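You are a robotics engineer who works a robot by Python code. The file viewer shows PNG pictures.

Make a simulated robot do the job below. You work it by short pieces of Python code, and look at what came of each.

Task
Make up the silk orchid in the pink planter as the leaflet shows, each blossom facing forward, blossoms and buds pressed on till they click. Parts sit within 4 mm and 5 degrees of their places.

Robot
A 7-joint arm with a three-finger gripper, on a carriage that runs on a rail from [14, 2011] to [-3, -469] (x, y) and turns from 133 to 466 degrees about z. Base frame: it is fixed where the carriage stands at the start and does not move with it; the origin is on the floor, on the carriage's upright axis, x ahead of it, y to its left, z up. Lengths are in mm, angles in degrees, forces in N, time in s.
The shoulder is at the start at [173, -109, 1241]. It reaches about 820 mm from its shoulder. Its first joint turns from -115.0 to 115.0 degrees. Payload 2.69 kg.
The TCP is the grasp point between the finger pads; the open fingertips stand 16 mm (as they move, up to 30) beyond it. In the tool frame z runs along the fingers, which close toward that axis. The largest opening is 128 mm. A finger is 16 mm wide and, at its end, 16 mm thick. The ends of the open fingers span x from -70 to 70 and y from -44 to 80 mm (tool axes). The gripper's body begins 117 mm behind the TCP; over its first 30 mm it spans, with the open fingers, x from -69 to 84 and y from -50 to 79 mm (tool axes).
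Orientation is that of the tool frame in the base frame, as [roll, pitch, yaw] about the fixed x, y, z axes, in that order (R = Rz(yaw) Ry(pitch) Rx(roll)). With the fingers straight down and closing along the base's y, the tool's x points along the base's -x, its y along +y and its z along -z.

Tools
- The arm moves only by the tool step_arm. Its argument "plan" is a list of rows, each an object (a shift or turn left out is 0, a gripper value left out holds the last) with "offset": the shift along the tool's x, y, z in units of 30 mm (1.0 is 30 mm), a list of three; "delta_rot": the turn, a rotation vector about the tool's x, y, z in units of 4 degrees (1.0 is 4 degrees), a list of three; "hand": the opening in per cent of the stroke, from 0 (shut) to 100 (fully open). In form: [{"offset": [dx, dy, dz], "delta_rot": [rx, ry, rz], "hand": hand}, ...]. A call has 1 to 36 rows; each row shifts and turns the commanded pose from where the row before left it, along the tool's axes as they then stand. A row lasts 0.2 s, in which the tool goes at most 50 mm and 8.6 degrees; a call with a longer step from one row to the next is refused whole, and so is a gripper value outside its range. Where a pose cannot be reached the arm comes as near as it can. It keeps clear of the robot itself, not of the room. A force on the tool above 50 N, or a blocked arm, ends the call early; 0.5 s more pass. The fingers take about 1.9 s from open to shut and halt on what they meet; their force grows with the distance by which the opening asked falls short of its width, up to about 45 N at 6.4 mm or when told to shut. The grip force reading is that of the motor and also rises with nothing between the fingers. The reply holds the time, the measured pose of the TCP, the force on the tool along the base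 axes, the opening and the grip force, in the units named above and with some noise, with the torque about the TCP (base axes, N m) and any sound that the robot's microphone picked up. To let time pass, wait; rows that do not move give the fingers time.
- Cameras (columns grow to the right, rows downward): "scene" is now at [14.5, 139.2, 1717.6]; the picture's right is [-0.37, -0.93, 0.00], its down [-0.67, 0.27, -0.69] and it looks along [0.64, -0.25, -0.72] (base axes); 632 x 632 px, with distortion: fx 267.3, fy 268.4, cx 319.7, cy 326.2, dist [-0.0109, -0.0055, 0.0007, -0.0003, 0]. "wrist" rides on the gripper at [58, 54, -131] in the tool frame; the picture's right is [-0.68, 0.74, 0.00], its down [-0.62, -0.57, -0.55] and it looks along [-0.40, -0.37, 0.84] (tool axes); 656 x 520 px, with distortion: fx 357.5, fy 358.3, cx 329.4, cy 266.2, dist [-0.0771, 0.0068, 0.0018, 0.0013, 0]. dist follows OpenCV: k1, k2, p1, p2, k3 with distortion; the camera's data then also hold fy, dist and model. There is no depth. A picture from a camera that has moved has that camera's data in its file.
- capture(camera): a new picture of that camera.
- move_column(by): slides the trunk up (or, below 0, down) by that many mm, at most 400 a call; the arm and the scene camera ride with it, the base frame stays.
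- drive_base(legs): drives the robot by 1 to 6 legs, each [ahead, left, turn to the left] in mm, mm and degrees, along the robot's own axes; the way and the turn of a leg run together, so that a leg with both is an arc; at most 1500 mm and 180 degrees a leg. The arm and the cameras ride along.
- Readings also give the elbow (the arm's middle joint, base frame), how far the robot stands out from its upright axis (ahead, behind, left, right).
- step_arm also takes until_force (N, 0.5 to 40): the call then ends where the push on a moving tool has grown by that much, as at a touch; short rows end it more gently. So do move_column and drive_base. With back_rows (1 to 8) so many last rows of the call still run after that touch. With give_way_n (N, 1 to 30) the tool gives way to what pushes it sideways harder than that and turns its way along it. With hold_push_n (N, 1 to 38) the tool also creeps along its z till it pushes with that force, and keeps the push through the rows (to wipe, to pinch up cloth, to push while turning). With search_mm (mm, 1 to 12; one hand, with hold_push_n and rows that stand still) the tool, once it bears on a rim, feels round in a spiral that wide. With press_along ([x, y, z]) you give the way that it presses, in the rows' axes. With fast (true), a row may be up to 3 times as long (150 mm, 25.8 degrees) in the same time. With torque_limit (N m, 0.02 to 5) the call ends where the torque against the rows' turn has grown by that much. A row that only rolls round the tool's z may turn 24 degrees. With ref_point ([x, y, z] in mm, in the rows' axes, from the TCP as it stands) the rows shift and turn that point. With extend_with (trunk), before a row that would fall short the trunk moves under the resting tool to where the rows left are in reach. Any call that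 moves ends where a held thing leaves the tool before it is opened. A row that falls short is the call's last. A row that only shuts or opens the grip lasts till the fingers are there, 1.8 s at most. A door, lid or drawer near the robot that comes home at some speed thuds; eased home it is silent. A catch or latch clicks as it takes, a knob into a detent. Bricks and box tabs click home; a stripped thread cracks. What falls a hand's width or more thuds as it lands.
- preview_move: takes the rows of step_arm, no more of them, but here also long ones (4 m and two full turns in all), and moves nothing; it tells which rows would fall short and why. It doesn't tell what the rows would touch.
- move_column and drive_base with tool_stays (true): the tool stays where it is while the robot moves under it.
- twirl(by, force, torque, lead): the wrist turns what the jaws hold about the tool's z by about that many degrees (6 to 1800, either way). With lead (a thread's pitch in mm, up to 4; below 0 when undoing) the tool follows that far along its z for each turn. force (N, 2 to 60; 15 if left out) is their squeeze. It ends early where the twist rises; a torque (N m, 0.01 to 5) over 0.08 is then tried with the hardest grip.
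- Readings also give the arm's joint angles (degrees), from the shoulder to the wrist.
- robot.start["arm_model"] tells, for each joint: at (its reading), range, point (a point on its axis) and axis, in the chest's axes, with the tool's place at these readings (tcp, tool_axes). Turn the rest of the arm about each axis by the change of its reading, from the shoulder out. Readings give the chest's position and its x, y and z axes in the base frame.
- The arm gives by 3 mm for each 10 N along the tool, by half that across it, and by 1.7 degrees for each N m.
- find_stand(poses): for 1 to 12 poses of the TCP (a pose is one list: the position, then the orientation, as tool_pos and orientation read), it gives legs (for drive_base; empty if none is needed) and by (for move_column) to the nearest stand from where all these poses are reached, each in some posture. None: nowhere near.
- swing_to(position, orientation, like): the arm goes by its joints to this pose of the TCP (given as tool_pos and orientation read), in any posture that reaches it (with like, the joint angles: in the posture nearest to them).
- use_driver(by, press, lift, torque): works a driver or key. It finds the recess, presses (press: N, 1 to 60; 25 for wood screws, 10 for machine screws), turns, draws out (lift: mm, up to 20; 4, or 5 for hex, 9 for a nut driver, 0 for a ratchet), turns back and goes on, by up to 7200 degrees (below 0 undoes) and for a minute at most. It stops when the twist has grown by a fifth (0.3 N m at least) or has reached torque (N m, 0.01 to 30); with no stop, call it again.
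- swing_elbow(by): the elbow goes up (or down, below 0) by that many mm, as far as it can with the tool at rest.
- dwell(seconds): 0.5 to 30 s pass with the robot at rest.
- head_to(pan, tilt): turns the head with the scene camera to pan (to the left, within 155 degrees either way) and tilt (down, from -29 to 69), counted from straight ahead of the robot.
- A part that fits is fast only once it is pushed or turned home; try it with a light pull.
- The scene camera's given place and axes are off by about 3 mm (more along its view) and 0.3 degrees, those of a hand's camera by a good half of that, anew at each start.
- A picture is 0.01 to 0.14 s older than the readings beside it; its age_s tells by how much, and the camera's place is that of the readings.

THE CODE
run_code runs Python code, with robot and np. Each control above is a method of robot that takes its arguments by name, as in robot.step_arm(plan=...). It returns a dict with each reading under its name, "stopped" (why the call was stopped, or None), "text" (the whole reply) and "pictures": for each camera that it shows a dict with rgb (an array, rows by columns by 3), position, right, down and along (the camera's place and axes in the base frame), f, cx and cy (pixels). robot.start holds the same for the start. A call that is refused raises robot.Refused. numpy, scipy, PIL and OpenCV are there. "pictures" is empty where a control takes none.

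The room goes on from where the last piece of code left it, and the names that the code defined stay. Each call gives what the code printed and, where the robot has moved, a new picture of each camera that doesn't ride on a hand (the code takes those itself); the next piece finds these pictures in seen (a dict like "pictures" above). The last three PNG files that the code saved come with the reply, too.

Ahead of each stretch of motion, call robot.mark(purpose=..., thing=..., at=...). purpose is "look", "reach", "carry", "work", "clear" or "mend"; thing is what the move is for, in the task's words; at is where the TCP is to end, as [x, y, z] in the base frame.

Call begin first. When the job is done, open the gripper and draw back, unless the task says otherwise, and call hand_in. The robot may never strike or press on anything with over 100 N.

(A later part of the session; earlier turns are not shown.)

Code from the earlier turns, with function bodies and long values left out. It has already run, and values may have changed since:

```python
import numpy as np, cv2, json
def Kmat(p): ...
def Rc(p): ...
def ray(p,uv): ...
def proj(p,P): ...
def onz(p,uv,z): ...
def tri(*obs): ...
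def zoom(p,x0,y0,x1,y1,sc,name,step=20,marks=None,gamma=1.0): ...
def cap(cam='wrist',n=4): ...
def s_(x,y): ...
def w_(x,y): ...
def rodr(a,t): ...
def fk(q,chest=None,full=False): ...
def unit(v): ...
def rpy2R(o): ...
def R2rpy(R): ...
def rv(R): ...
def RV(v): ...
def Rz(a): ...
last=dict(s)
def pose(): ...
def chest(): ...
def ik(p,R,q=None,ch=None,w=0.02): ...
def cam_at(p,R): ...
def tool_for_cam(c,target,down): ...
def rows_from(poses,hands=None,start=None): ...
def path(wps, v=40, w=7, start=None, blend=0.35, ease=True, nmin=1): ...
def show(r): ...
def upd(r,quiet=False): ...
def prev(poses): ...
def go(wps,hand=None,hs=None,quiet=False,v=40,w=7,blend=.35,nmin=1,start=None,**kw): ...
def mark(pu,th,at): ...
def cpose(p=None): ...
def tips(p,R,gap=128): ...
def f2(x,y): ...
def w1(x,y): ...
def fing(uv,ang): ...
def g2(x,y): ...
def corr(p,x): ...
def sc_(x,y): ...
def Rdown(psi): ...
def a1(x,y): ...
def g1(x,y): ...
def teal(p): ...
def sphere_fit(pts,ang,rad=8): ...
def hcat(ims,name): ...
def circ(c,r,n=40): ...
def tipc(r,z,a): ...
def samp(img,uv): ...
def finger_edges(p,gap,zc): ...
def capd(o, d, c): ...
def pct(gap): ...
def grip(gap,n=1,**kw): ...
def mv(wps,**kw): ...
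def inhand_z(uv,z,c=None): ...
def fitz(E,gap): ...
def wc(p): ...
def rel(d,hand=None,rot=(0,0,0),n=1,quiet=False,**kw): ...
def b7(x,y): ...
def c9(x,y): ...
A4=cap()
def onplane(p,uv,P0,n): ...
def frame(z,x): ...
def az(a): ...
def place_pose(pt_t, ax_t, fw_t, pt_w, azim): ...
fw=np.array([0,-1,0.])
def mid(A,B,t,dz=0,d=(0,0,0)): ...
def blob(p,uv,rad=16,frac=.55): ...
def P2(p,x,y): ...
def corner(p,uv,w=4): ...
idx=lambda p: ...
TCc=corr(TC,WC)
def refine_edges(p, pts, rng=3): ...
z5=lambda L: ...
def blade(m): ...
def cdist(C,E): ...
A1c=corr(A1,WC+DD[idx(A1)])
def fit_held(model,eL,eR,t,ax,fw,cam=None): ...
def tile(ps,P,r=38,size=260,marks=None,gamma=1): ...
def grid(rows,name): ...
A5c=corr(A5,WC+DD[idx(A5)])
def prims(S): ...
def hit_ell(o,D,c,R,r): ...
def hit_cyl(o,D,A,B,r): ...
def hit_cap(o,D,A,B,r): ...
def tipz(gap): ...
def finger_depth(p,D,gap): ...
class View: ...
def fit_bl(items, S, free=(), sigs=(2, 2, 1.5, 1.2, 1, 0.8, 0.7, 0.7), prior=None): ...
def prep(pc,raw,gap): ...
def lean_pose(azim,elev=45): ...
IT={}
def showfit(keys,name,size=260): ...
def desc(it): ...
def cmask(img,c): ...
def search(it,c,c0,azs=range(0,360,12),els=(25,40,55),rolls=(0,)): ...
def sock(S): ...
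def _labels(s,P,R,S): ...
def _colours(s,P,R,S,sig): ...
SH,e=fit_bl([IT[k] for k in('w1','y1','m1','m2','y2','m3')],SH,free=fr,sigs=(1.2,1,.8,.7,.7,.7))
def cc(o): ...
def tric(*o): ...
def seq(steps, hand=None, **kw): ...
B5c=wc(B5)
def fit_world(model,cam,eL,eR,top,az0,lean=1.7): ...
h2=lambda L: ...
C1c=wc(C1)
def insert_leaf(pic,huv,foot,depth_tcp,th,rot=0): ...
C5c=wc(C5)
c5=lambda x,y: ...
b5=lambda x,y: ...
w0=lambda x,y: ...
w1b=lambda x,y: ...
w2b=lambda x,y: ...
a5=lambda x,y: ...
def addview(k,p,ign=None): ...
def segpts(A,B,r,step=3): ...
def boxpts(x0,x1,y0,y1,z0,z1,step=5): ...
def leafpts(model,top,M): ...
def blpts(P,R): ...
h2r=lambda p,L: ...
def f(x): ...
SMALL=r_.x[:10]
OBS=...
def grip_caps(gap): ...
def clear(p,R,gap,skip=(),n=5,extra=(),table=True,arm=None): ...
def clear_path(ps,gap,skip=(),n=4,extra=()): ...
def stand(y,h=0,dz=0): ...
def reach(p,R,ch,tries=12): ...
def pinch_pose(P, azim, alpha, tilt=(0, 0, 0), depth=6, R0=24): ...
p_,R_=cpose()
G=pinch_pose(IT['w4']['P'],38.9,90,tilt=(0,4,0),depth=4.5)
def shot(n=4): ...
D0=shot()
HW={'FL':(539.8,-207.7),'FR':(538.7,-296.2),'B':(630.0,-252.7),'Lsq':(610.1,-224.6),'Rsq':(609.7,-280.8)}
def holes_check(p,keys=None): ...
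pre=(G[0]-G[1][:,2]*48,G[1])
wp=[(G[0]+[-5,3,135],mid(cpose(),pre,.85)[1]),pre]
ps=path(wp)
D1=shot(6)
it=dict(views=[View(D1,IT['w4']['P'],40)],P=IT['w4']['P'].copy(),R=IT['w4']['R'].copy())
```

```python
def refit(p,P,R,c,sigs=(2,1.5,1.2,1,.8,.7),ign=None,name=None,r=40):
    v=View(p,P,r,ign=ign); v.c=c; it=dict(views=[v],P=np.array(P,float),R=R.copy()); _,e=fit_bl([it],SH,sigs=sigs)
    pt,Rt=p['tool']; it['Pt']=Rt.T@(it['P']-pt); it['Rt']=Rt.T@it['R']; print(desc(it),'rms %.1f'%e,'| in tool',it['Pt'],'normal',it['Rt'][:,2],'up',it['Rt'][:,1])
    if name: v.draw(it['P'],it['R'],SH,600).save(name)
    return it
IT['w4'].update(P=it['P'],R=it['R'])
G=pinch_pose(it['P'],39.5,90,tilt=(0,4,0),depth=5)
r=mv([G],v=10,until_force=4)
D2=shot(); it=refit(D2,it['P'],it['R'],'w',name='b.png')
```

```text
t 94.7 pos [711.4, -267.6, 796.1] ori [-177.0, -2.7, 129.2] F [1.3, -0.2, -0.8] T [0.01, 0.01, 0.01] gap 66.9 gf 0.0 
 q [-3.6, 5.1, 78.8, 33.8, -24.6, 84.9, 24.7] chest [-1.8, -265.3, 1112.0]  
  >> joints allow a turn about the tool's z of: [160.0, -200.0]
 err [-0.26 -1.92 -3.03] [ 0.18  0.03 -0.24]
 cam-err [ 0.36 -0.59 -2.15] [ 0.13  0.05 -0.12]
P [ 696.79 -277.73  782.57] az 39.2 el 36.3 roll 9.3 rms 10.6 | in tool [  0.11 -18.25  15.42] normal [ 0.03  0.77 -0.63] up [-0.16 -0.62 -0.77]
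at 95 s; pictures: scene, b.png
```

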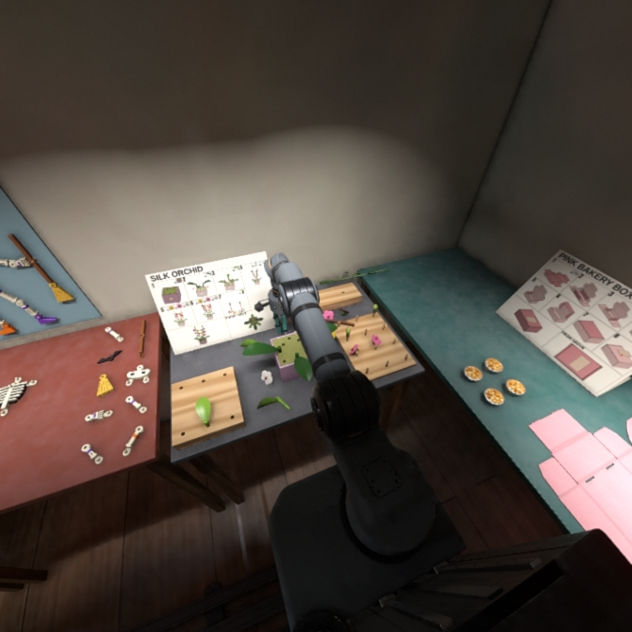

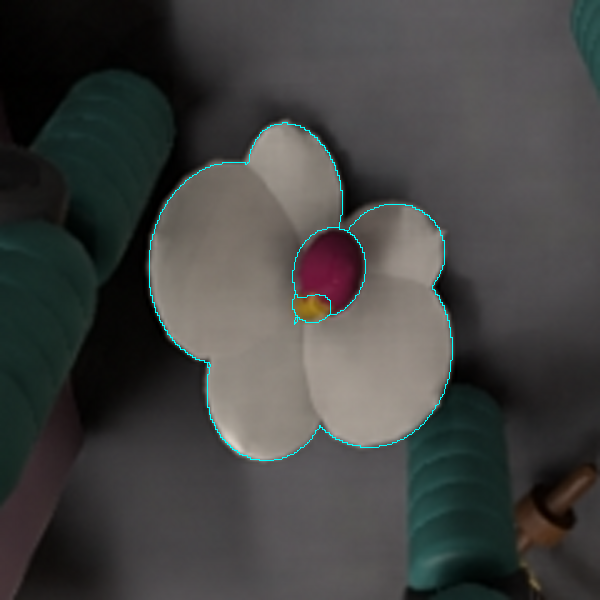

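```python
r=seq([{'g':53}])
D3=shot(); it=refit(D3,it['P'],it['R'],'w',name='b.png')
```

```text
t 99.9 pos [711.3, -267.7, 796.3] ori [-177.0, -2.7, 129.2] F [-1.3, 1.1, 0.0] T [0.01, -0.02, 0.0] gap 58.5 gf 26.4 
 q [-3.6, 5.0, 78.8, 33.7, -24.6, 85.0, 24.7] chest [-1.9, -265.4, 1112.0]  
  >> mean force: [0.04, 0.1, 0.1]
  >> joints allow a turn about the tool's z of: [160.0, -200.0]
P [ 697.35 -278.3   782.54] az 40.0 el 37.3 roll 7.4 rms 10.7 | in tool [ -0.63 -18.1   15.71] normal [ 0.04  0.76 -0.65] up [-0.13 -0.64 -0.76]
at 100 s; pictures: scene, b.png
```

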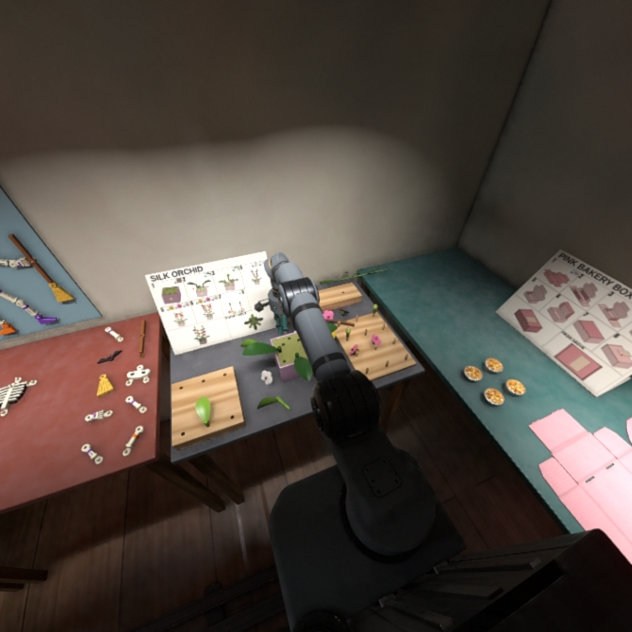

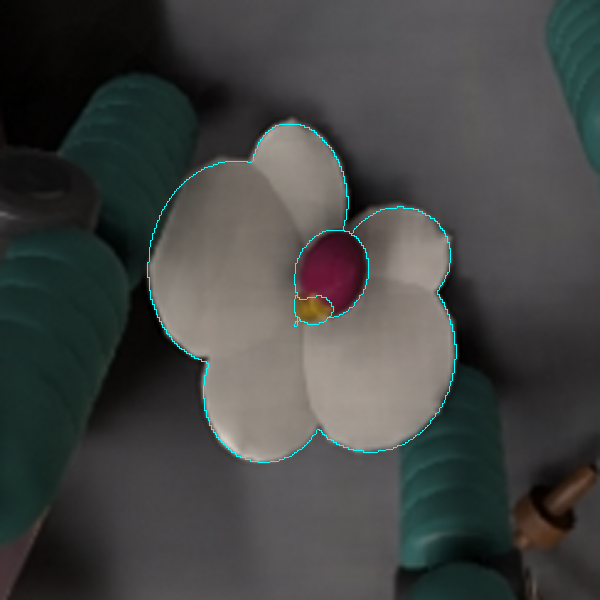

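```python
def bl_R(azim,el,roll):
    return lean_pose(azim,el)@Rz(np.degrees(np.arcsin(np.sin(np.radians(roll))/np.cos(np.radians(el)))))
print(desc(dict(P=np.zeros(3),R=bl_R(180,43,9))))
def tool_for(it,P,R): Rt=R@it['Rt'].T; return np.array(P,float)-Rt@it['Pt'],Rt
ZB=802.5
T=tool_for(it,[530,-29,ZB+20.5+10],bl_R(180,43,8.5)); print(T[0],T[1][:,2])
OBS.pop('w4')
p_,R_=cpose()
mark('carry','a white blossom',T[0]-[0,0,10])
wp=[(p_+[8,0,100],R_),(np.array([690,-200,965.]),mid((p_,R_),T,.35)[1]),(T[0]+[15,5,115],mid((p_,R_),T,.9)[1]),T]
ps=path(wp,w=7.5); print(len(ps),clear_path(ps,59,n=6)); prev(ps)
```

```text
P [0. 0. 0.] az 180.0 el 43.0 roll 9.0
[512.64 -28.69 849.52] [-0.04 -0.08 -1.  ]
24 [(10.3, 'planter', 'k1_330', 0), (13.2, 'leafboard', 'tip210', 23), (21.2, 'table', 'tip90', 0), (22.3, 'brown', 'tip210', 0), (29.7, 'smallS', 'k1_210', 23), (33.2, 'leafL', 'k2_330', 23)]
preview: would fall short: row 4 (row 4: the arm is stretched; short by 10.0 mm and 3.0 degrees; another posture of the arm reaches the last pose; with extend_with the robot looks for a place from which the rows are in reach)
at 100 s; pictures: scene
```

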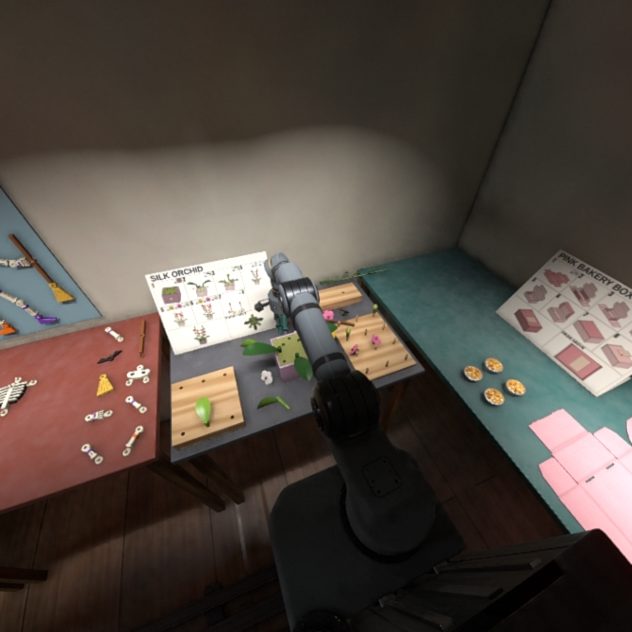

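```python
R1=RV([0,-3,0])@R_
wp=[(p_+[3,0,50],RV([0,-1,0])@R_),(p_+[0,5,110],RV([0,-7,0])@Rz(8)@R_),(np.array([660,-185,975.]),mid((p_,RV([0,-7,0])@R_),T,.4)[1]),(T[0]+[10,5,120],mid((p_,R_),T,.9)[1]),T]
ps=path(wp,w=7.5); print(len(ps),clear_path(ps,59,n=6,extra=[('held',it['Pt']-[0,0,1],it['Pt'],26)])); r=prev(ps)
if 'every row' in r['text']:
    r=mv(wp,w=7.5)
    pt,Rt=cpose(); D4=shot(); it4=refit(D4,pt+Rt@it['Pt'],Rt@it['Rt'],'w',name='b.png'); zoom(D4,0,0,656,520,2,'a.png',20)
```

```text
23 [(4.0, 'leafboard', 'held', 22), (10.0, 'planter', 'k1_330', 0), (12.7, 'table', 'held', 0), (22.7, 'brown', 'tip210', 0), (29.7, 'smallS', 'k1_210', 22), (30.0, 'leafL', 'held', 14)]
preview: every row is in reach
t 105.0 pos [512.9, -28.2, 849.7] ori [177.4, -4.5, -89.1] F [-0.9, -0.4, 0.7] T [-0.02, -0.02, 0.02] gap 58.5 gf 26.9 
 q [-11.9, -24.0, 42.9, 101.3, -15.7, 47.3, -64.7] chest [-2.1, -265.4, 1112.0]  
  >> joints allow a turn about the tool's z of: [250.0, -110.0]
 err [0.26 0.49 0.18] [-0.07 -0.04 -0.22]
 cam-err [ 0.05 -0.66  1.55] [-0.05  0.07  0.03]
P [529.44 -29.85 835.19] az 179.2 el 40.0 roll 9.1 rms 14.4 | in tool [ -0.42 -17.46  15.09] normal [ 0.02  0.8  -0.61] up [-0.12 -0.6  -0.79]
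at 105 s; pictures: scene, b.png, a.png
```

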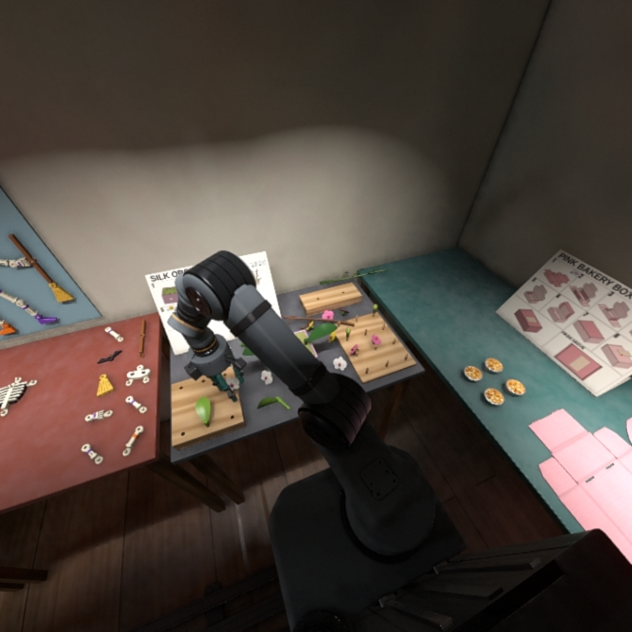

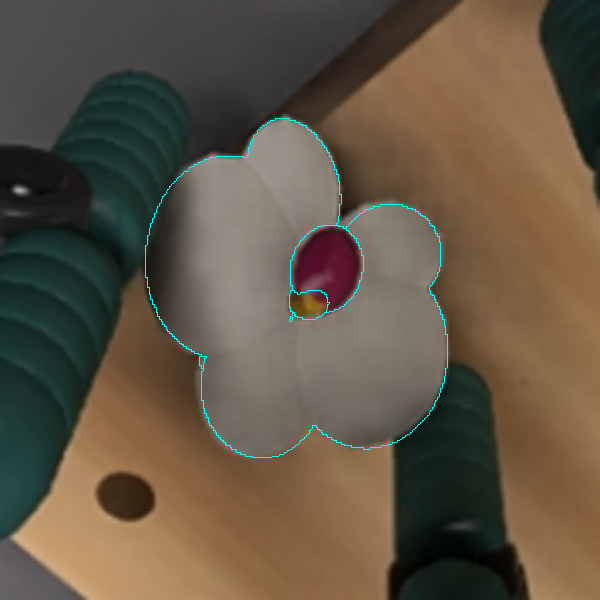

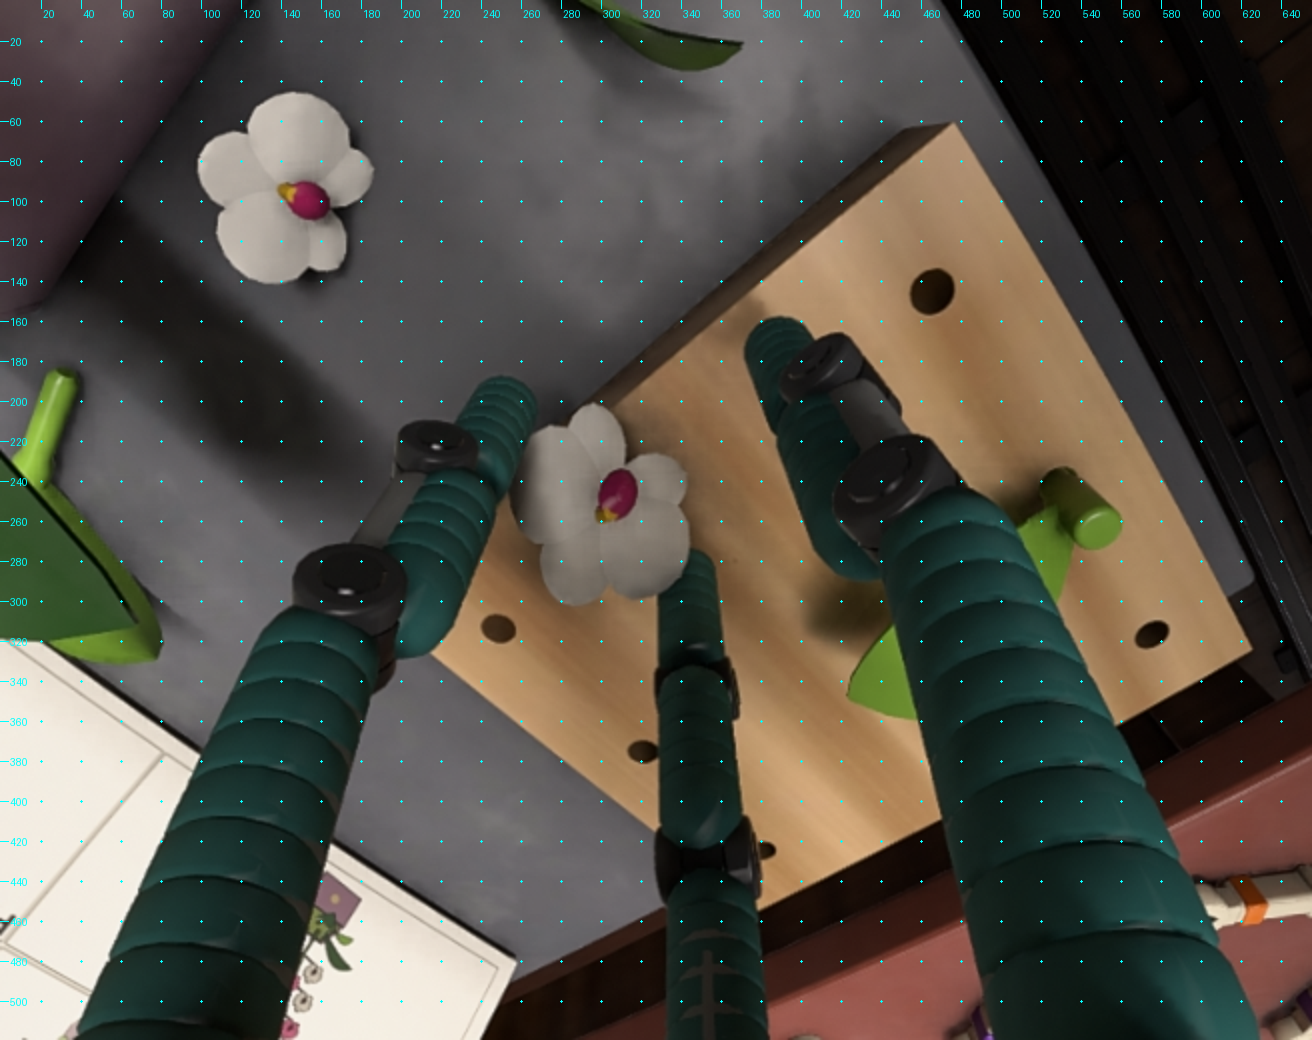

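```python
print(onz(D4,(476.5,61),ZB),onz(D4,(215.5,327),ZB))
r=seq([(0,0,-4),(0,0,-3)]+[(0,0,-1.5)]*6,until_force=5)
pt,Rt=cpose(); D5=shot(); it5=refit(D5,pt+Rt@it4['Pt'],Rt@it4['Rt'],'w',name='b.png')
```

```text
[412.01 -40.63 802.5 ] [622.46 -19.32 802.5 ]
t 107.2 pos [513.2, -28.0, 839.1] ori [177.7, -4.5, -89.0] F [0.1, 0.9, 1.1] T [0.03, 0.01, 0.0] gap 58.5 gf 26.0 
 q [-11.8, -24.2, 44.4, 101.6, -15.4, 44.8, -63.5] chest [-2.0, -265.3, 1112.0] STOP stopped in row 8: the force on the tool changed by as much as was asked; the commanded pose now lies on the row's line, as far along as the tool got
  >> joints allow a turn about the tool's z of: [250.0, -110.0]
  >> stopped in row 8: the force on the tool changed by as much as was asked; the commanded pose now lies on the row's line, as far along as the tool got
P [530.23 -29.9  823.74] az 179.5 el 39.7 roll 8.7 rms 14.4 | in tool [ -0.47 -17.62  15.42] normal [ 0.03  0.79 -0.61] up [-0.12 -0.6  -0.79]
at 107 s; pictures: scene, b.png
```

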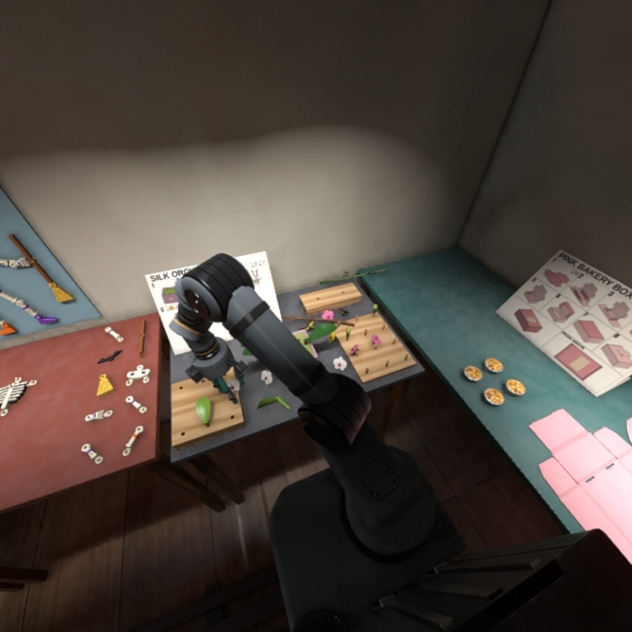

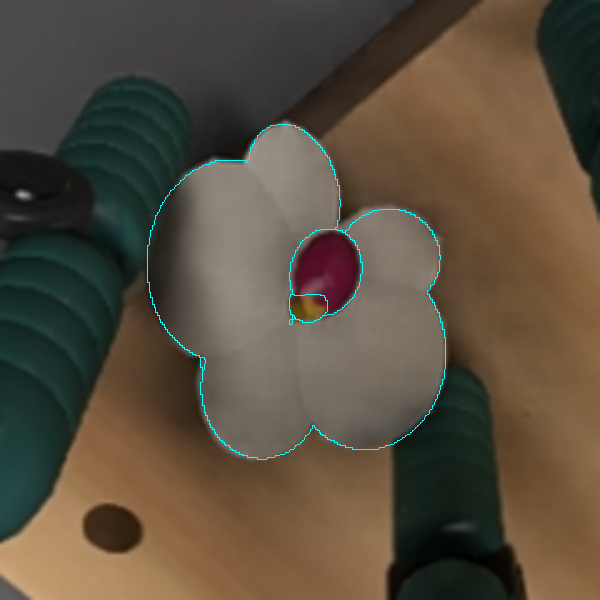

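```python
p_,R_=cpose()
mark('clear','a white blossom',p_+[0,0,55])
r=seq([{'g':70}],quiet=True)
T=(np.array([431.5,57.7,885.]),Rdown(226.5))
wp=[(p_-R_[:,2]*58,R_),(np.array([460,25,905.]),T[1]),T]
mark('reach','a small leaf',[431.5,57.7,836])
r=mv(wp,hs=lambda n:[pct(70)]*2+[pct(30)]*(n-2),v=30)
E1=shot(); zoom(E1,0,0,656,520,2,'a.png',20)
it=refit(E1,it5['P'],it5['R'],'w',name='b.png')
```

```text
t 109.9 pos [430.2, 56.0, 884.3] ori [-180.0, -0.4, -90.4] F [0.2, 0.5, -0.1] T [-0.01, -0.02, -0.01] gap 29.5 gf 0.1 
 q [-19.3, -31.2, 33.1, 111.0, -11.5, 41.9, -49.4] chest [-1.9, -265.5, 1112.0]  
  >> joints allow a turn about the tool's z of: [240.0, -120.0]
 err [-1.3 -1.7 -0.7] [-0.4  0.   0.1]
 cam-err [-1.51 -1.98  0.12] [-0.36 -0.08  0.01]
P [527.1  -30.46 823.42] az 179.4 el 35.5 roll 9.4 rms 10.4 | in tool [ 84.96 -97.75  62.38] normal [ 0.    0.81 -0.58] up [-0.19 -0.57 -0.8 ]
at 110 s; pictures: scene, a.png, b.png
```

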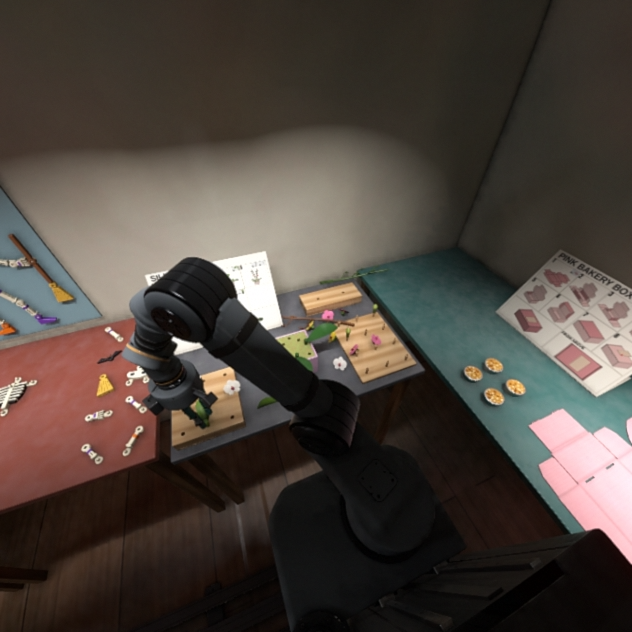

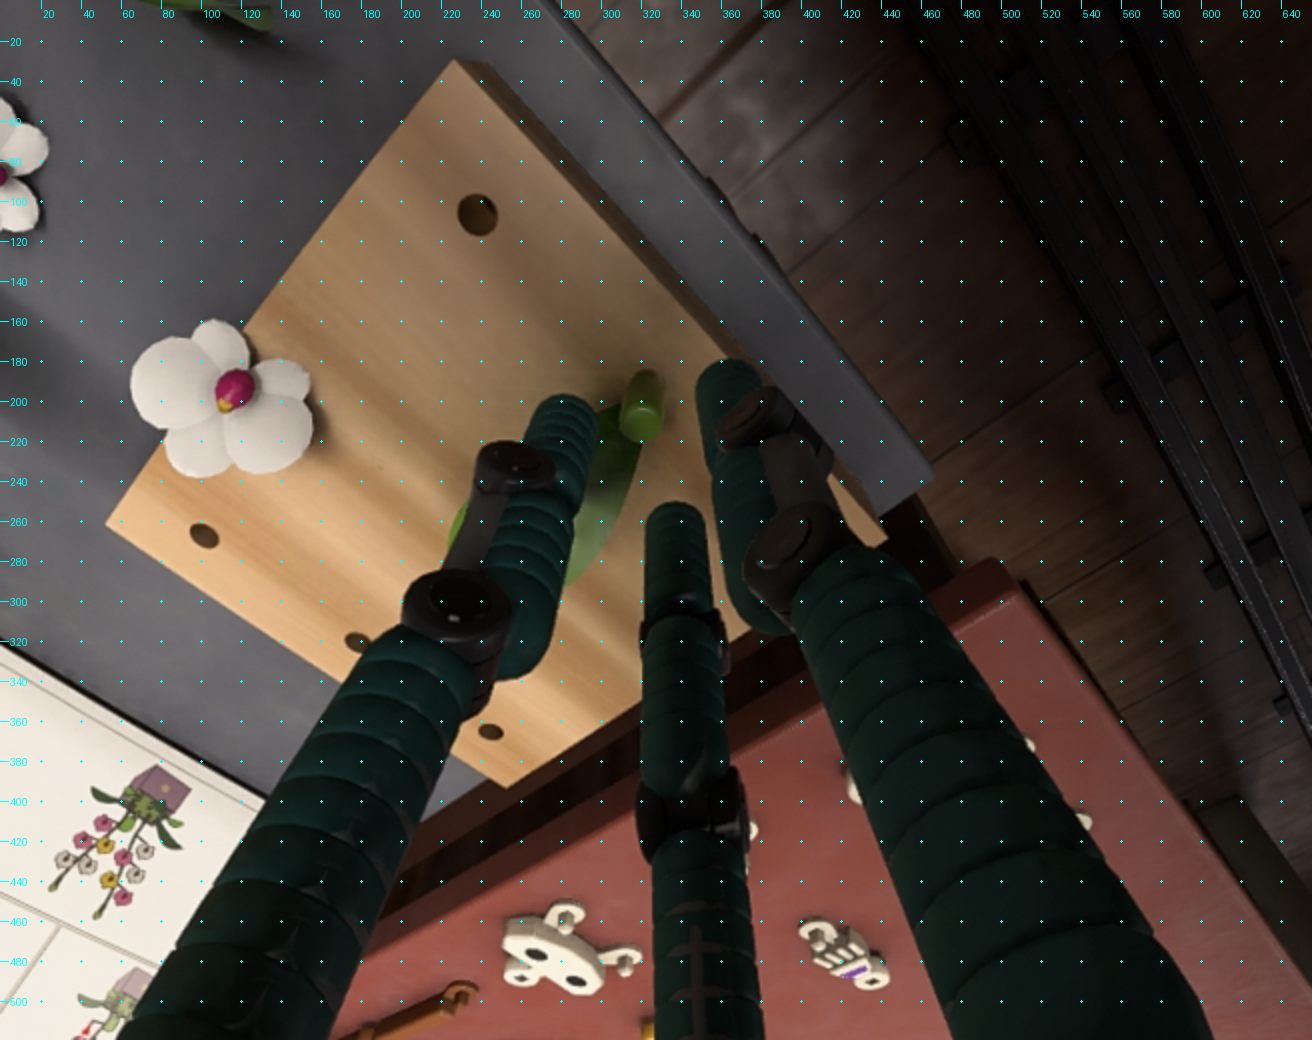

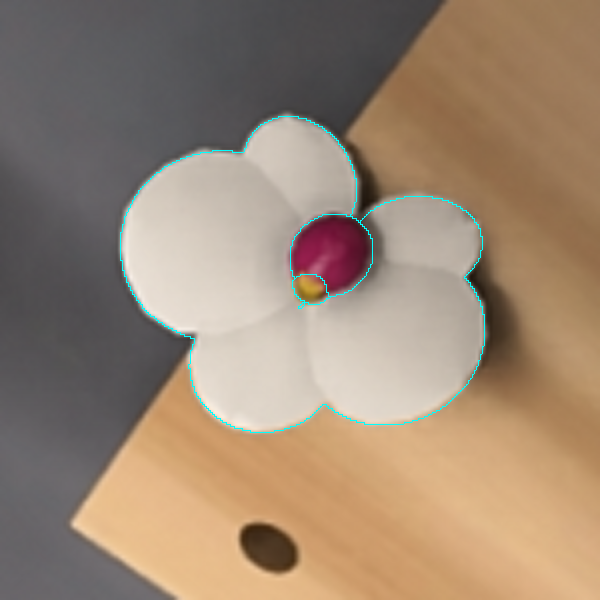

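```python
IT['w4'].update(P=it['P'],R=it['R']); OBS['w4']=blpts(it['P'],it['R'])
tp=onz(E1,(320.3,210.2),827.5); print(tp)
G=(np.array([tp[0]-7,tp[1],836.5]),Rdown(226.3))
r=mv([G],v=20,hand=pct(26))
E2=shot(); zoom(E2,280,170,380,280,7,'a.png',10)
```

```text
[438.47  57.79 827.5 ]
t 111.2 pos [432.5, 59.4, 836.7] ori [-179.6, 0.0, -90.5] F [-0.4, -0.4, 0.0] T [0.01, 0.0, 0.0] gap 25.6 gf 0.0 
 q [-18.8, -31.7, 40.6, 111.5, -8.6, 32.1, -46.8] chest [-2.0, -265.4, 1112.0]  
  >> joints allow a turn about the tool's z of: [230.0, -120.0]
 err [1.03 1.61 0.2 ] [-0.  -0.4  0.2]
 cam-err [1.91 1.43 1.71] [ 0.2  -0.32  0.34]
at 111 s; pictures: scene, a.png
```

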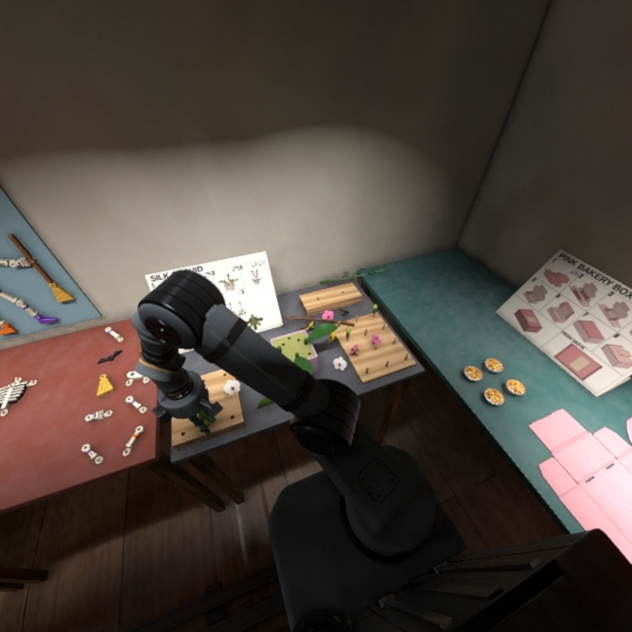

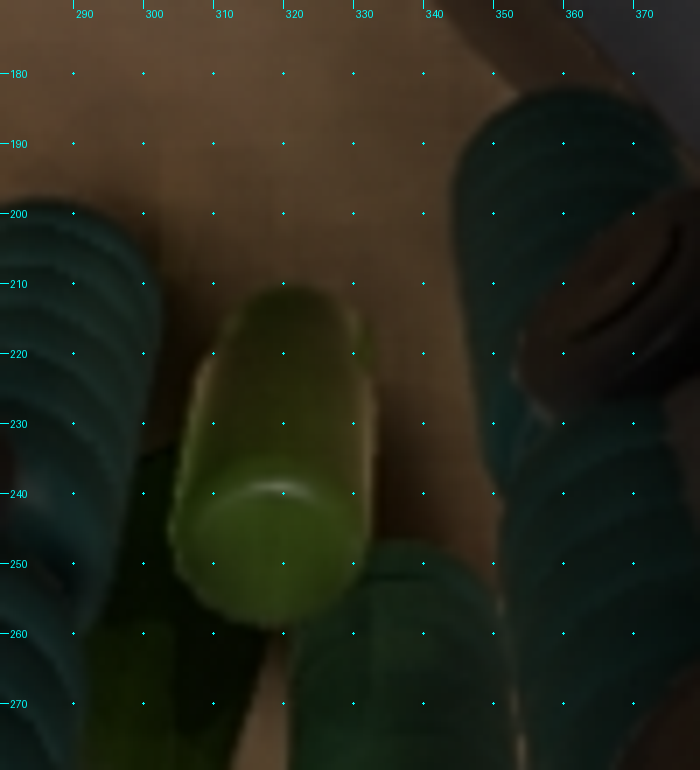

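```python
p_,R_=E2['tool']; x=onz(TCc,(317.7,248.2),9); print(x)
e=x-7*fw; e[2]=0; d=R_@e; d[2]=0; print(d)
r=seq([{'d':d,'g':22},{'g':10}])
mark('carry','a small leaf',[623,-252,883])
p_,R_=cpose()
r=mv([(p_+[0,0,48],R_)],v=20)
E4=shot(); zoom(E4,280,170,380,280,7,'a.png',10); zoom(E4,170,190,360,360,6,'b.png',10)
```

```text
[-0.15 -6.26  9.  ]
[-0.74  0.16  0.  ]
t 116.7 pos [433.4, 58.1, 835.8] ori [179.9, 0.2, -90.5] F [0.6, -0.2, -0.5] T [0.01, -0.01, -0.01] gap 15.4 gf 22.8 
 q [-18.6, -31.7, 40.9, 111.3, -7.7, 32.2, -47.9] chest [-1.9, -265.4, 1112.0]  
  >> joints allow a turn about the tool's z of: [230.0, -120.0]
t 117.9 pos [434.4, 58.1, 884.9] ori [179.9, 0.2, -90.5] F [-0.9, 0.3, -0.4] T [0.03, 0.02, -0.04] gap 15.4 gf 22.3 
 q [-19.0, -31.1, 33.6, 109.9, -10.5, 42.3, -50.8] chest [-1.9, -265.4, 1112.0]  
  >> joints allow a turn about the tool's z of: [240.0, -120.0]
 err [ 2.74 -1.66  0.14] [-0.05 -0.11 -0.07]
 cam-err [2.56 0.16 0.31] [-0.04 -0.05  0.06]
at 118 s; pictures: scene, a.png, b.png
```

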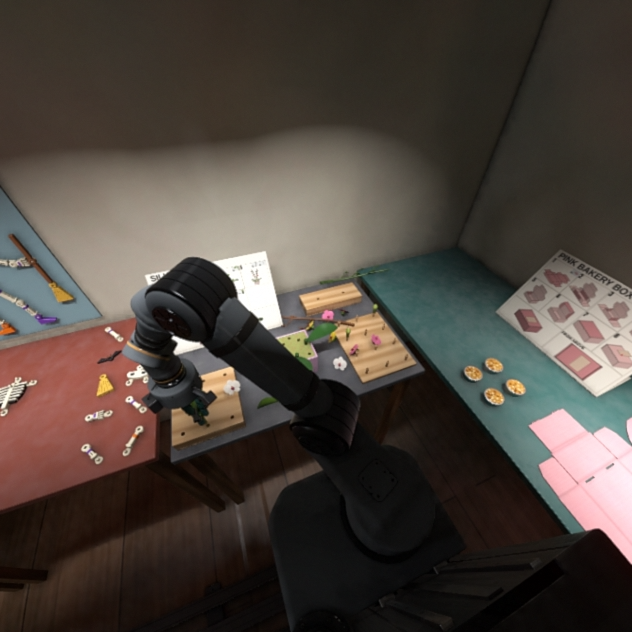

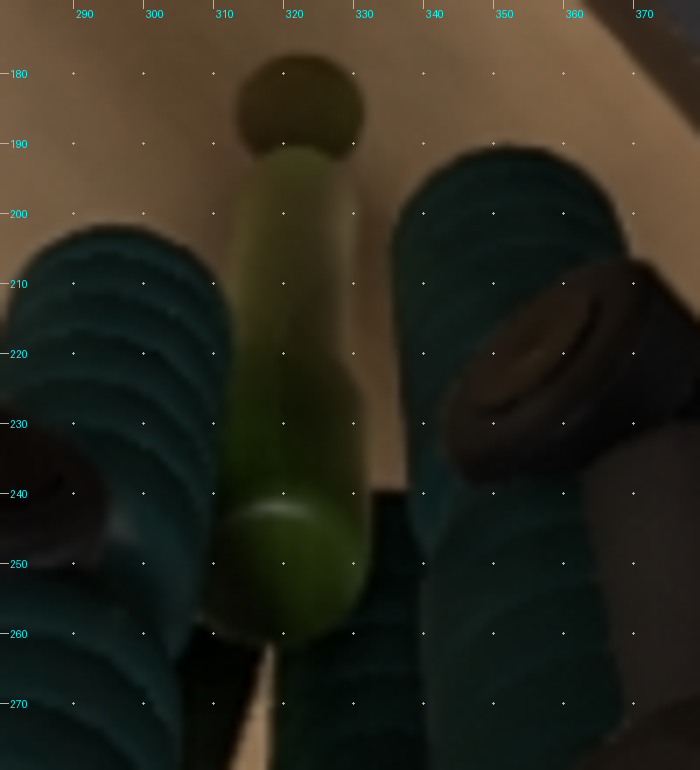

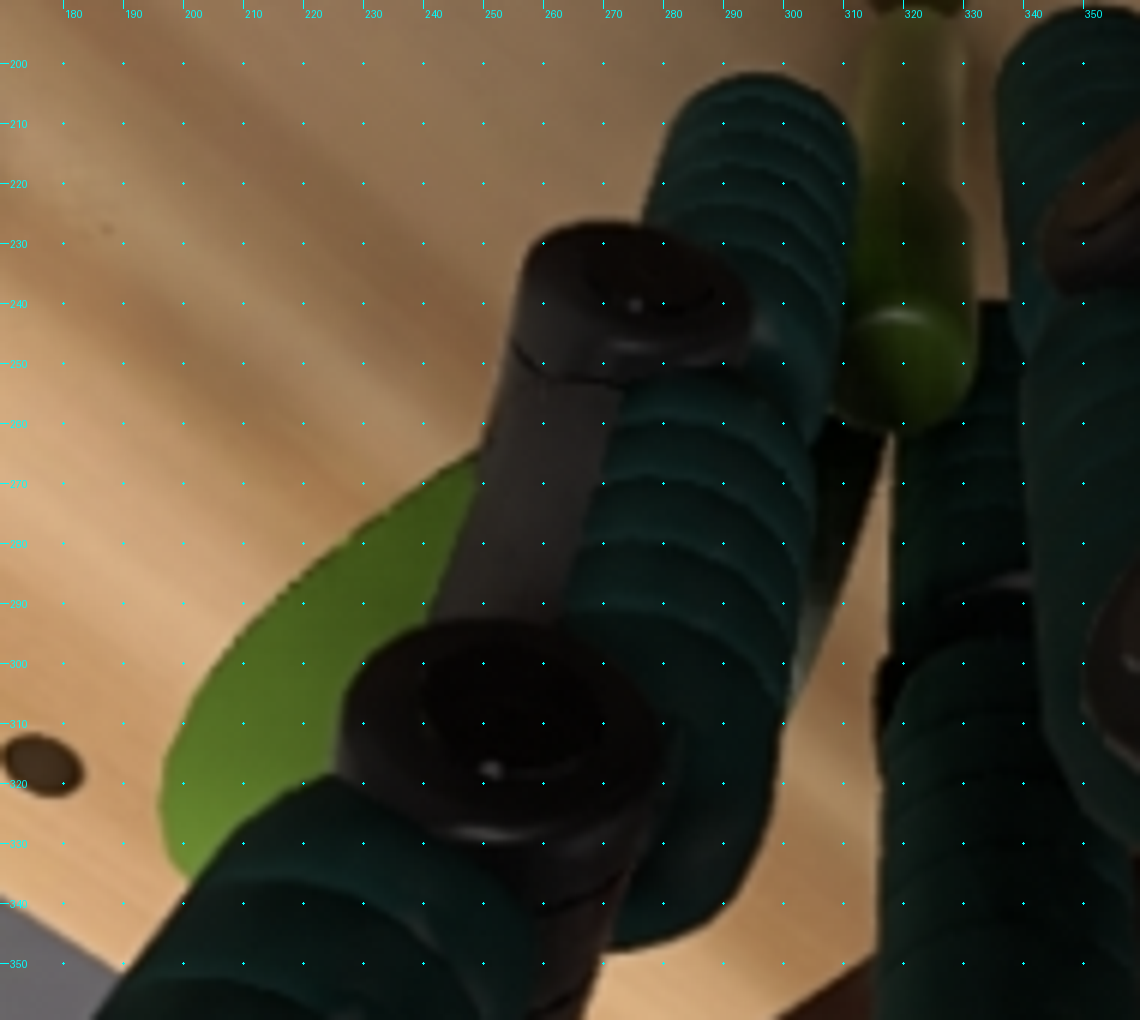

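```python
t=onplane(TCc,(319,251.8),[0,0,0],[1,0,0]); f_=onplane(TCc,(322,198.6),[0,0,0],[1,0,0]); print(t,f_,np.linalg.norm(t-f_))
e1=refine_edges(E4,[(247,265),(230,278),(212,293),(200,309),(196,323),(200,334)]); e2=refine_edges(E4,[(316.5,266),(312,280),(306,296)])
axs=unit(f_-t); M=fit_held(SMALL,e2,e1,t,axs,fw); print(M[:,0])
OBS.pop('smallS')
T=place_pose(f_,axs,unit(M[:,0]+fw),np.r_[HW['B'],850.5+15],-0.7); print(T[0],R2rpy(T[1]))
p_,R_=cpose()
wp=[(p_+[30,-50,100],R_),(T[0]+[-10,25,60],T[1]),T]
ps=path(wp); print(clear_path(ps,16,extra=[('stalk',t,f_,6),('blade',t+25*fw,t+65*fw-[0,0,8],16)])); prev(ps)
r=mv(wp)
E5=shot(); zoom(E5,0,0,656,520,2,'a.png',20); zoom(E5,280,150,380,280,7,'b.png',10); holes_check(E5,('FL','FR','Lsq','Rsq'))
```

```text
[-0.   -5.13  4.36] [ 0.   -4.89 64.71] 60.34398698505419
yaw,roll,pitch [-0.1  -1.6   4.69] res 1.447778678770986
[ 0.   -1.    0.09]
[ 624.85 -252.64  930.19] [-179.77    0.    -90.62]
[(6.1, 'planter', 'stalk', 12), (18.1, 'leafL', 'stalk', 7), (28.0, 'leafboard', 'stalk', 0), (51.1, 'leafR', 'tip90', 12)]
preview: every row is in reach
t 121.0 pos [621.0, -256.6, 928.5] ori [-179.6, 0.1, -90.9] F [-0.6, -0.2, 0.7] T [0.01, 0.01, -0.02] gap 15.4 gf 21.8 
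 q [10.4, -15.5, 36.8, 90.3, -16.5, 61.4, -100.6] chest [-1.8, -265.4, 1112.0]  
  >> joints allow a turn about the tool's z of: [290.0, -70.0]
 err [-3.85 -3.96 -1.69] [ 0.1  -0.17 -0.28]
 cam-err [-5.66 -3.08 -2.15] [ 0.21 -0.31 -0.13]
FL [-0.63 -0.01] 252
FR [0.03 0.29] 409
Lsq [ 3.01 -0.05] 724
Rsq [-0.62  0.43] 336
at 121 s; pictures: scene, a.png, b.png
```

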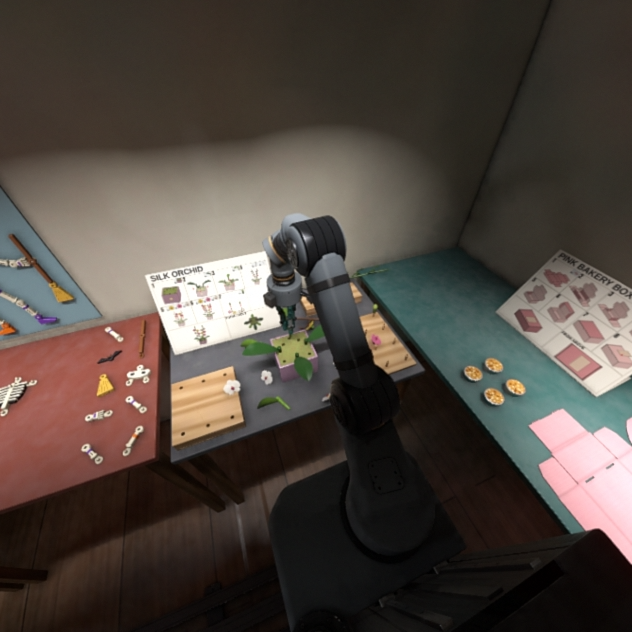

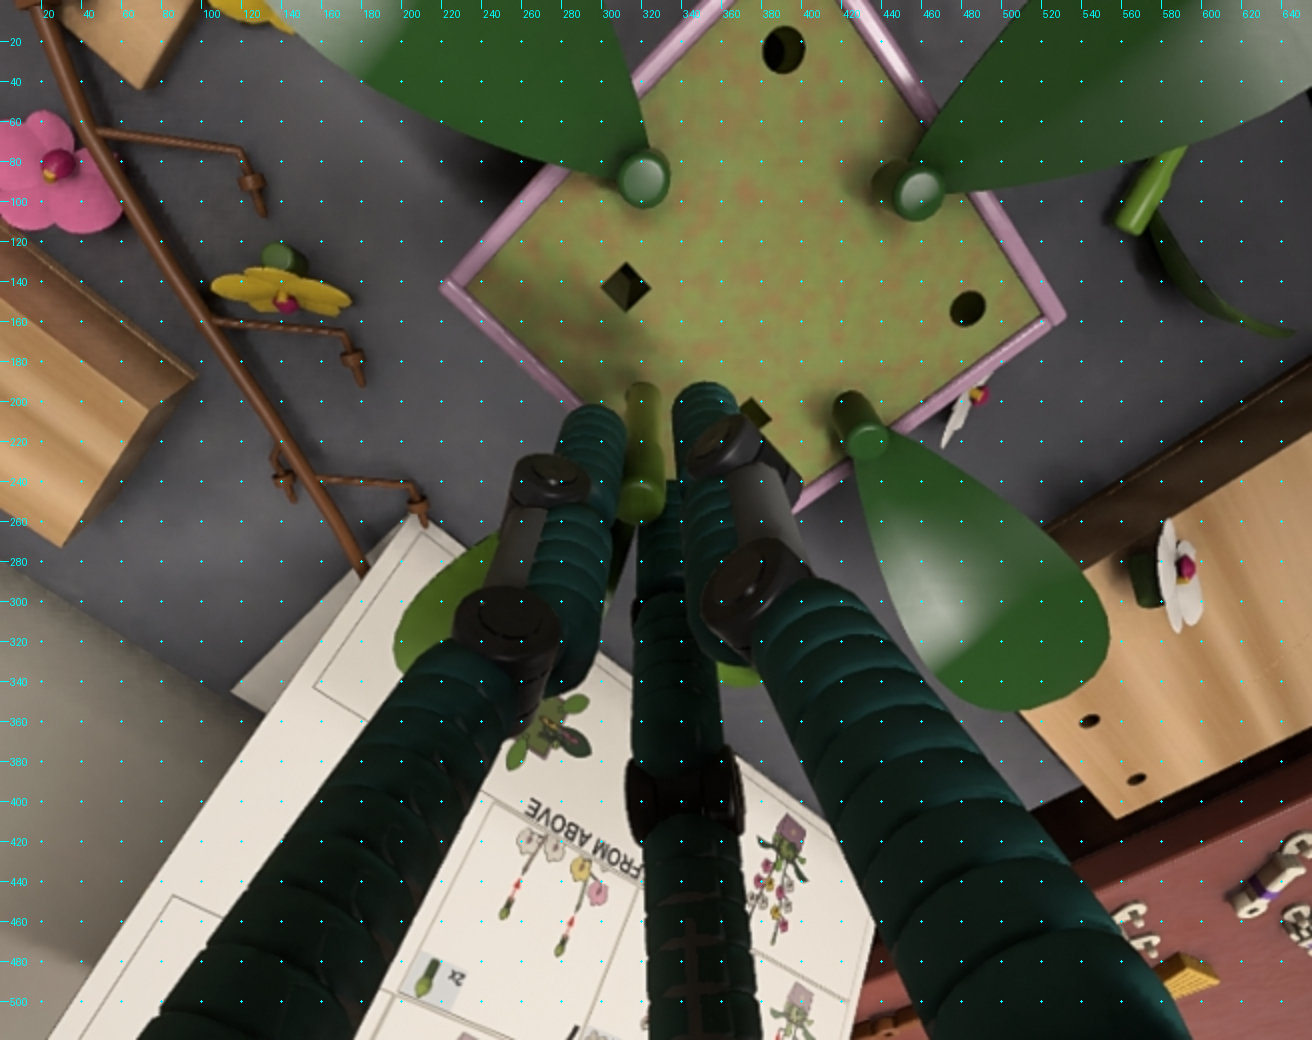

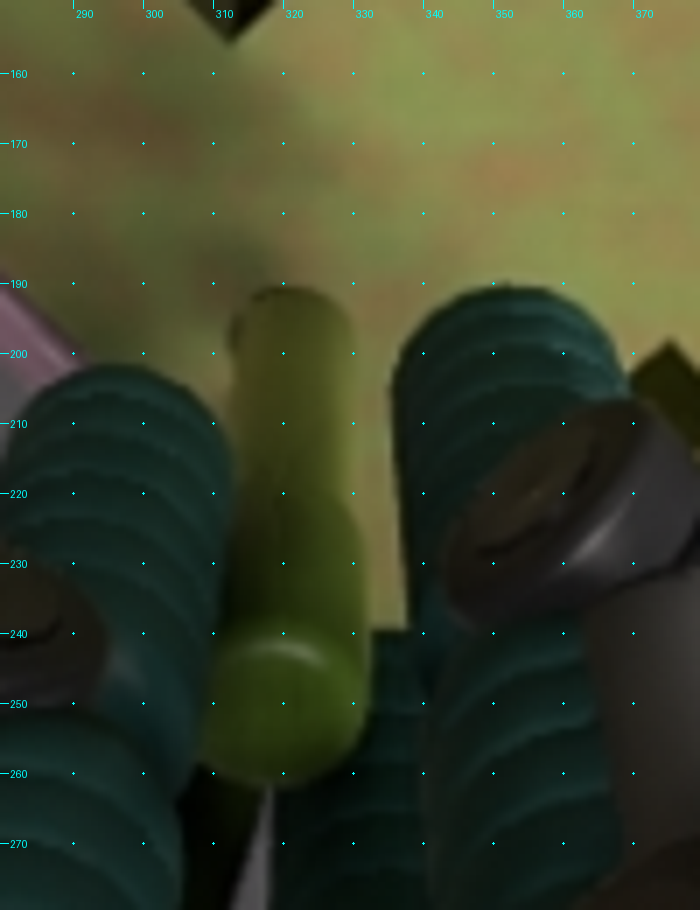

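```python
print(proj(E5,[*HW['B'],850.5]))
def insert_leaf(pic,huv,foot,depth_tcp,th,rot=0):
    p_,R_=pic['tool']; hole=onz(pic,huv,850.5); d=hole-(p_+R_@foot); print('hole',hole,'shift',d)
    mark('carry',th,[p_[0]+d[0],p_[1]+d[1],depth_tcp])
    dz=p_[2]-depth_tcp-2-3; n=int(np.ceil(dz/4.5))
    return seq([{'d':(d[0],d[1],-2),'r':(0,0,rot)}]+[(0,0,-dz/n)]*n+[(0,0,-1.5)]*5,until_force=6)
r=insert_leaf(E5,(320.3,198.3),f_,882,'a small leaf',rot=.3)
E6=shot(); zoom(E6,280,150,380,280,7,'b.png',10)
```

```text
[319.52 198.96]
hole [ 629.34 -252.69  850.5 ] shift [  4.65   2.87 -12.88]
t 124.9 pos [625.2, -252.9, 881.2] ori [-179.7, -0.2, -90.5] F [-2.6, -2.2, 1.9] T [-0.06, 0.03, 0.0] gap 15.4 gf 21.9 
 q [10.0, -15.7, 42.9, 91.1, -14.5, 53.4, -97.7] chest [-2.3, -265.6, 1111.9] STOP stopped in row 16: the force on the tool changed by as much as was asked; the commanded pose now lies on the row's line, as far along as the tool got
  >> joints allow a turn about the tool's z of: [290.0, -70.0]
  >> stopped in row 16: the force on the tool changed by as much as was asked; the commanded pose now lies on the row's line, as far along as the tool got
at 125 s; pictures: scene, b.png
```

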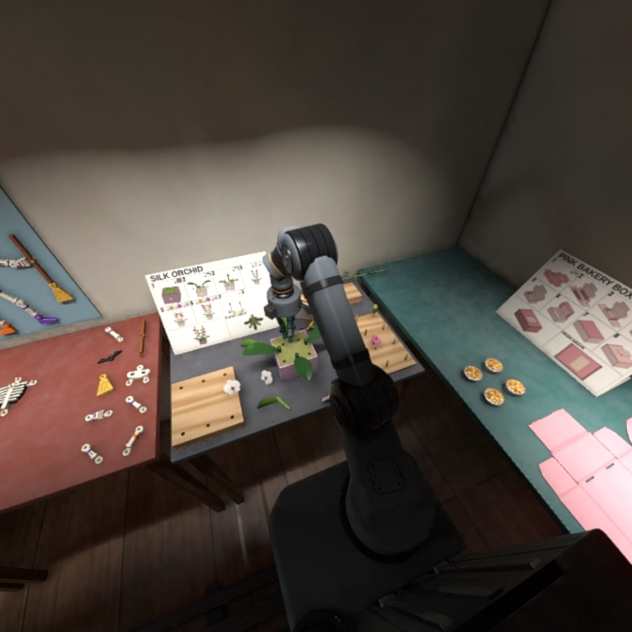

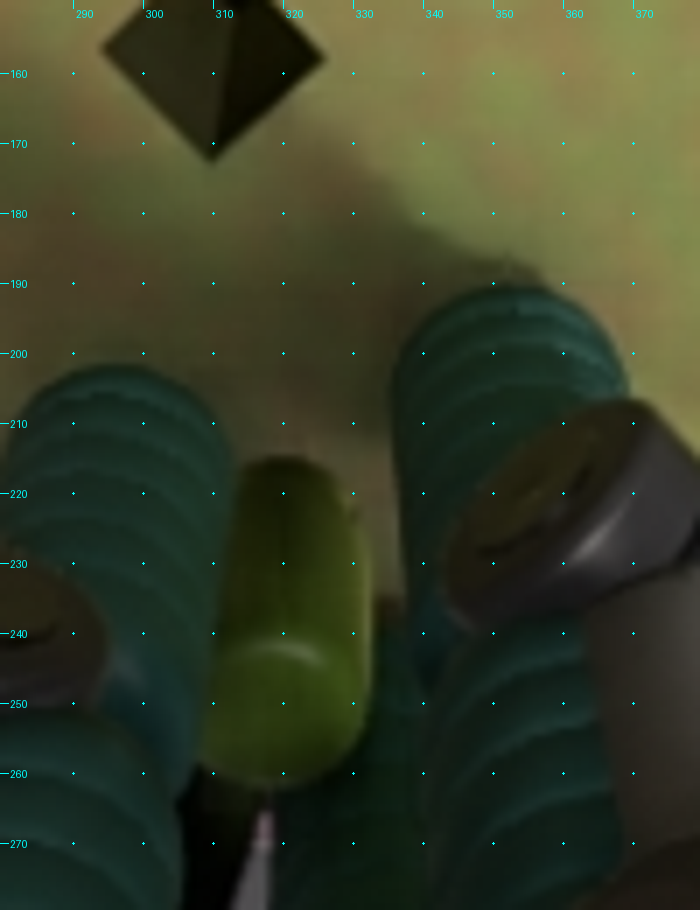

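```python
OBS['leafB']=leafpts(SMALL,np.r_[HW['B'],875],Rz(-.7)@RV([0,1.7,0]))
A4c=wc(A4)
q=lambda p,x,y:(p,(x/2-.5,y/2-.5))
top6=tri(q(B5c,357,240),q(E5,1129,227),q(C5c,893,20)); ft6=tri(q(B5c,345,370),q(C1c,201,760)); tip6=tri(q(B5c,132,178),q(E5,1295,333),q(C1c,207,690),q(D4,742,43))
top5=tri(q(D0,899,365),q(A5c,1182,312),(A1c,b7(110,400)[1])); ft5=tri(q(D0,834,266),q(A5c,1097,208),q(D4,64,373)); tip5=tri(q(D0,1074,289),q(A1c,175,254),q(A4c,200,250))
for x in(top6,ft6,tip6,top5,ft5,tip5): print(*x)
def leaf_pose(top,ft,tip):
    u=unit(top-ft); M=frame(u,tip-top); return top,M,M.T@(tip-top),np.linalg.norm(top-ft)
L6=leaf_pose(top6[0],ft6[0],tip6[0]); L5=leaf_pose(top5[0],ft5[0],tip5[0]); print(L6,L5,sep='\n')
def leaf_marks(top,M,model=None):
    Lf,Rt=blade(SMALL if model is None else model); return np.r_[Lf[::12],Rt[::12],Lf[-1:],[[0,0,0],[0,0,-22],[0,0,-60]]]@M.T+top
def tl(p,L,size=420):
    return tile([p],L[0]+L[1]@np.array([30,0,-15]),r=62,size=size,marks=leaf_marks(L[0],L[1]))[0]
grid([[tl(p,L6) for p in(B5c,E5,C1c)],[tl(p,L5) for p in(D0,A1c,A5c)]],'a.png')
```

```text
[ 466.2  -153.89  770.5 ] [1.24 1.73 1.03]
[ 415.72 -181.08  769.08] [0.44 0.44]
[438.47 -85.37 796.87] [0.22 0.38 0.24 0.14]
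[ 717.9  -157.53  770.09] [0.8  0.7  0.67]
[ 658.24 -167.5   770.46] [1.12 1.18 0.64]
[709.5  -82.24 793.54] [0.14 0.44 0.58]
(array([ 466.2 , -153.89,  770.5 ]), array([[-0.45,  0.14,  0.88],
       [ 0.83, -0.31,  0.47],
       [ 0.34,  0.94,  0.02]]), array([77.99,  0.  ,  8.74]), np.float64(57.35440511811756))
(array([ 717.9 , -157.53,  770.09]), array([[-0.16,  0.05,  0.99],
       [ 0.94, -0.29,  0.16],
       [ 0.3 ,  0.96, -0.01]]), array([79.2 ,  0.  ,  3.99]), np.float64(60.48219876995216))
at 125 s; pictures: a.png
```

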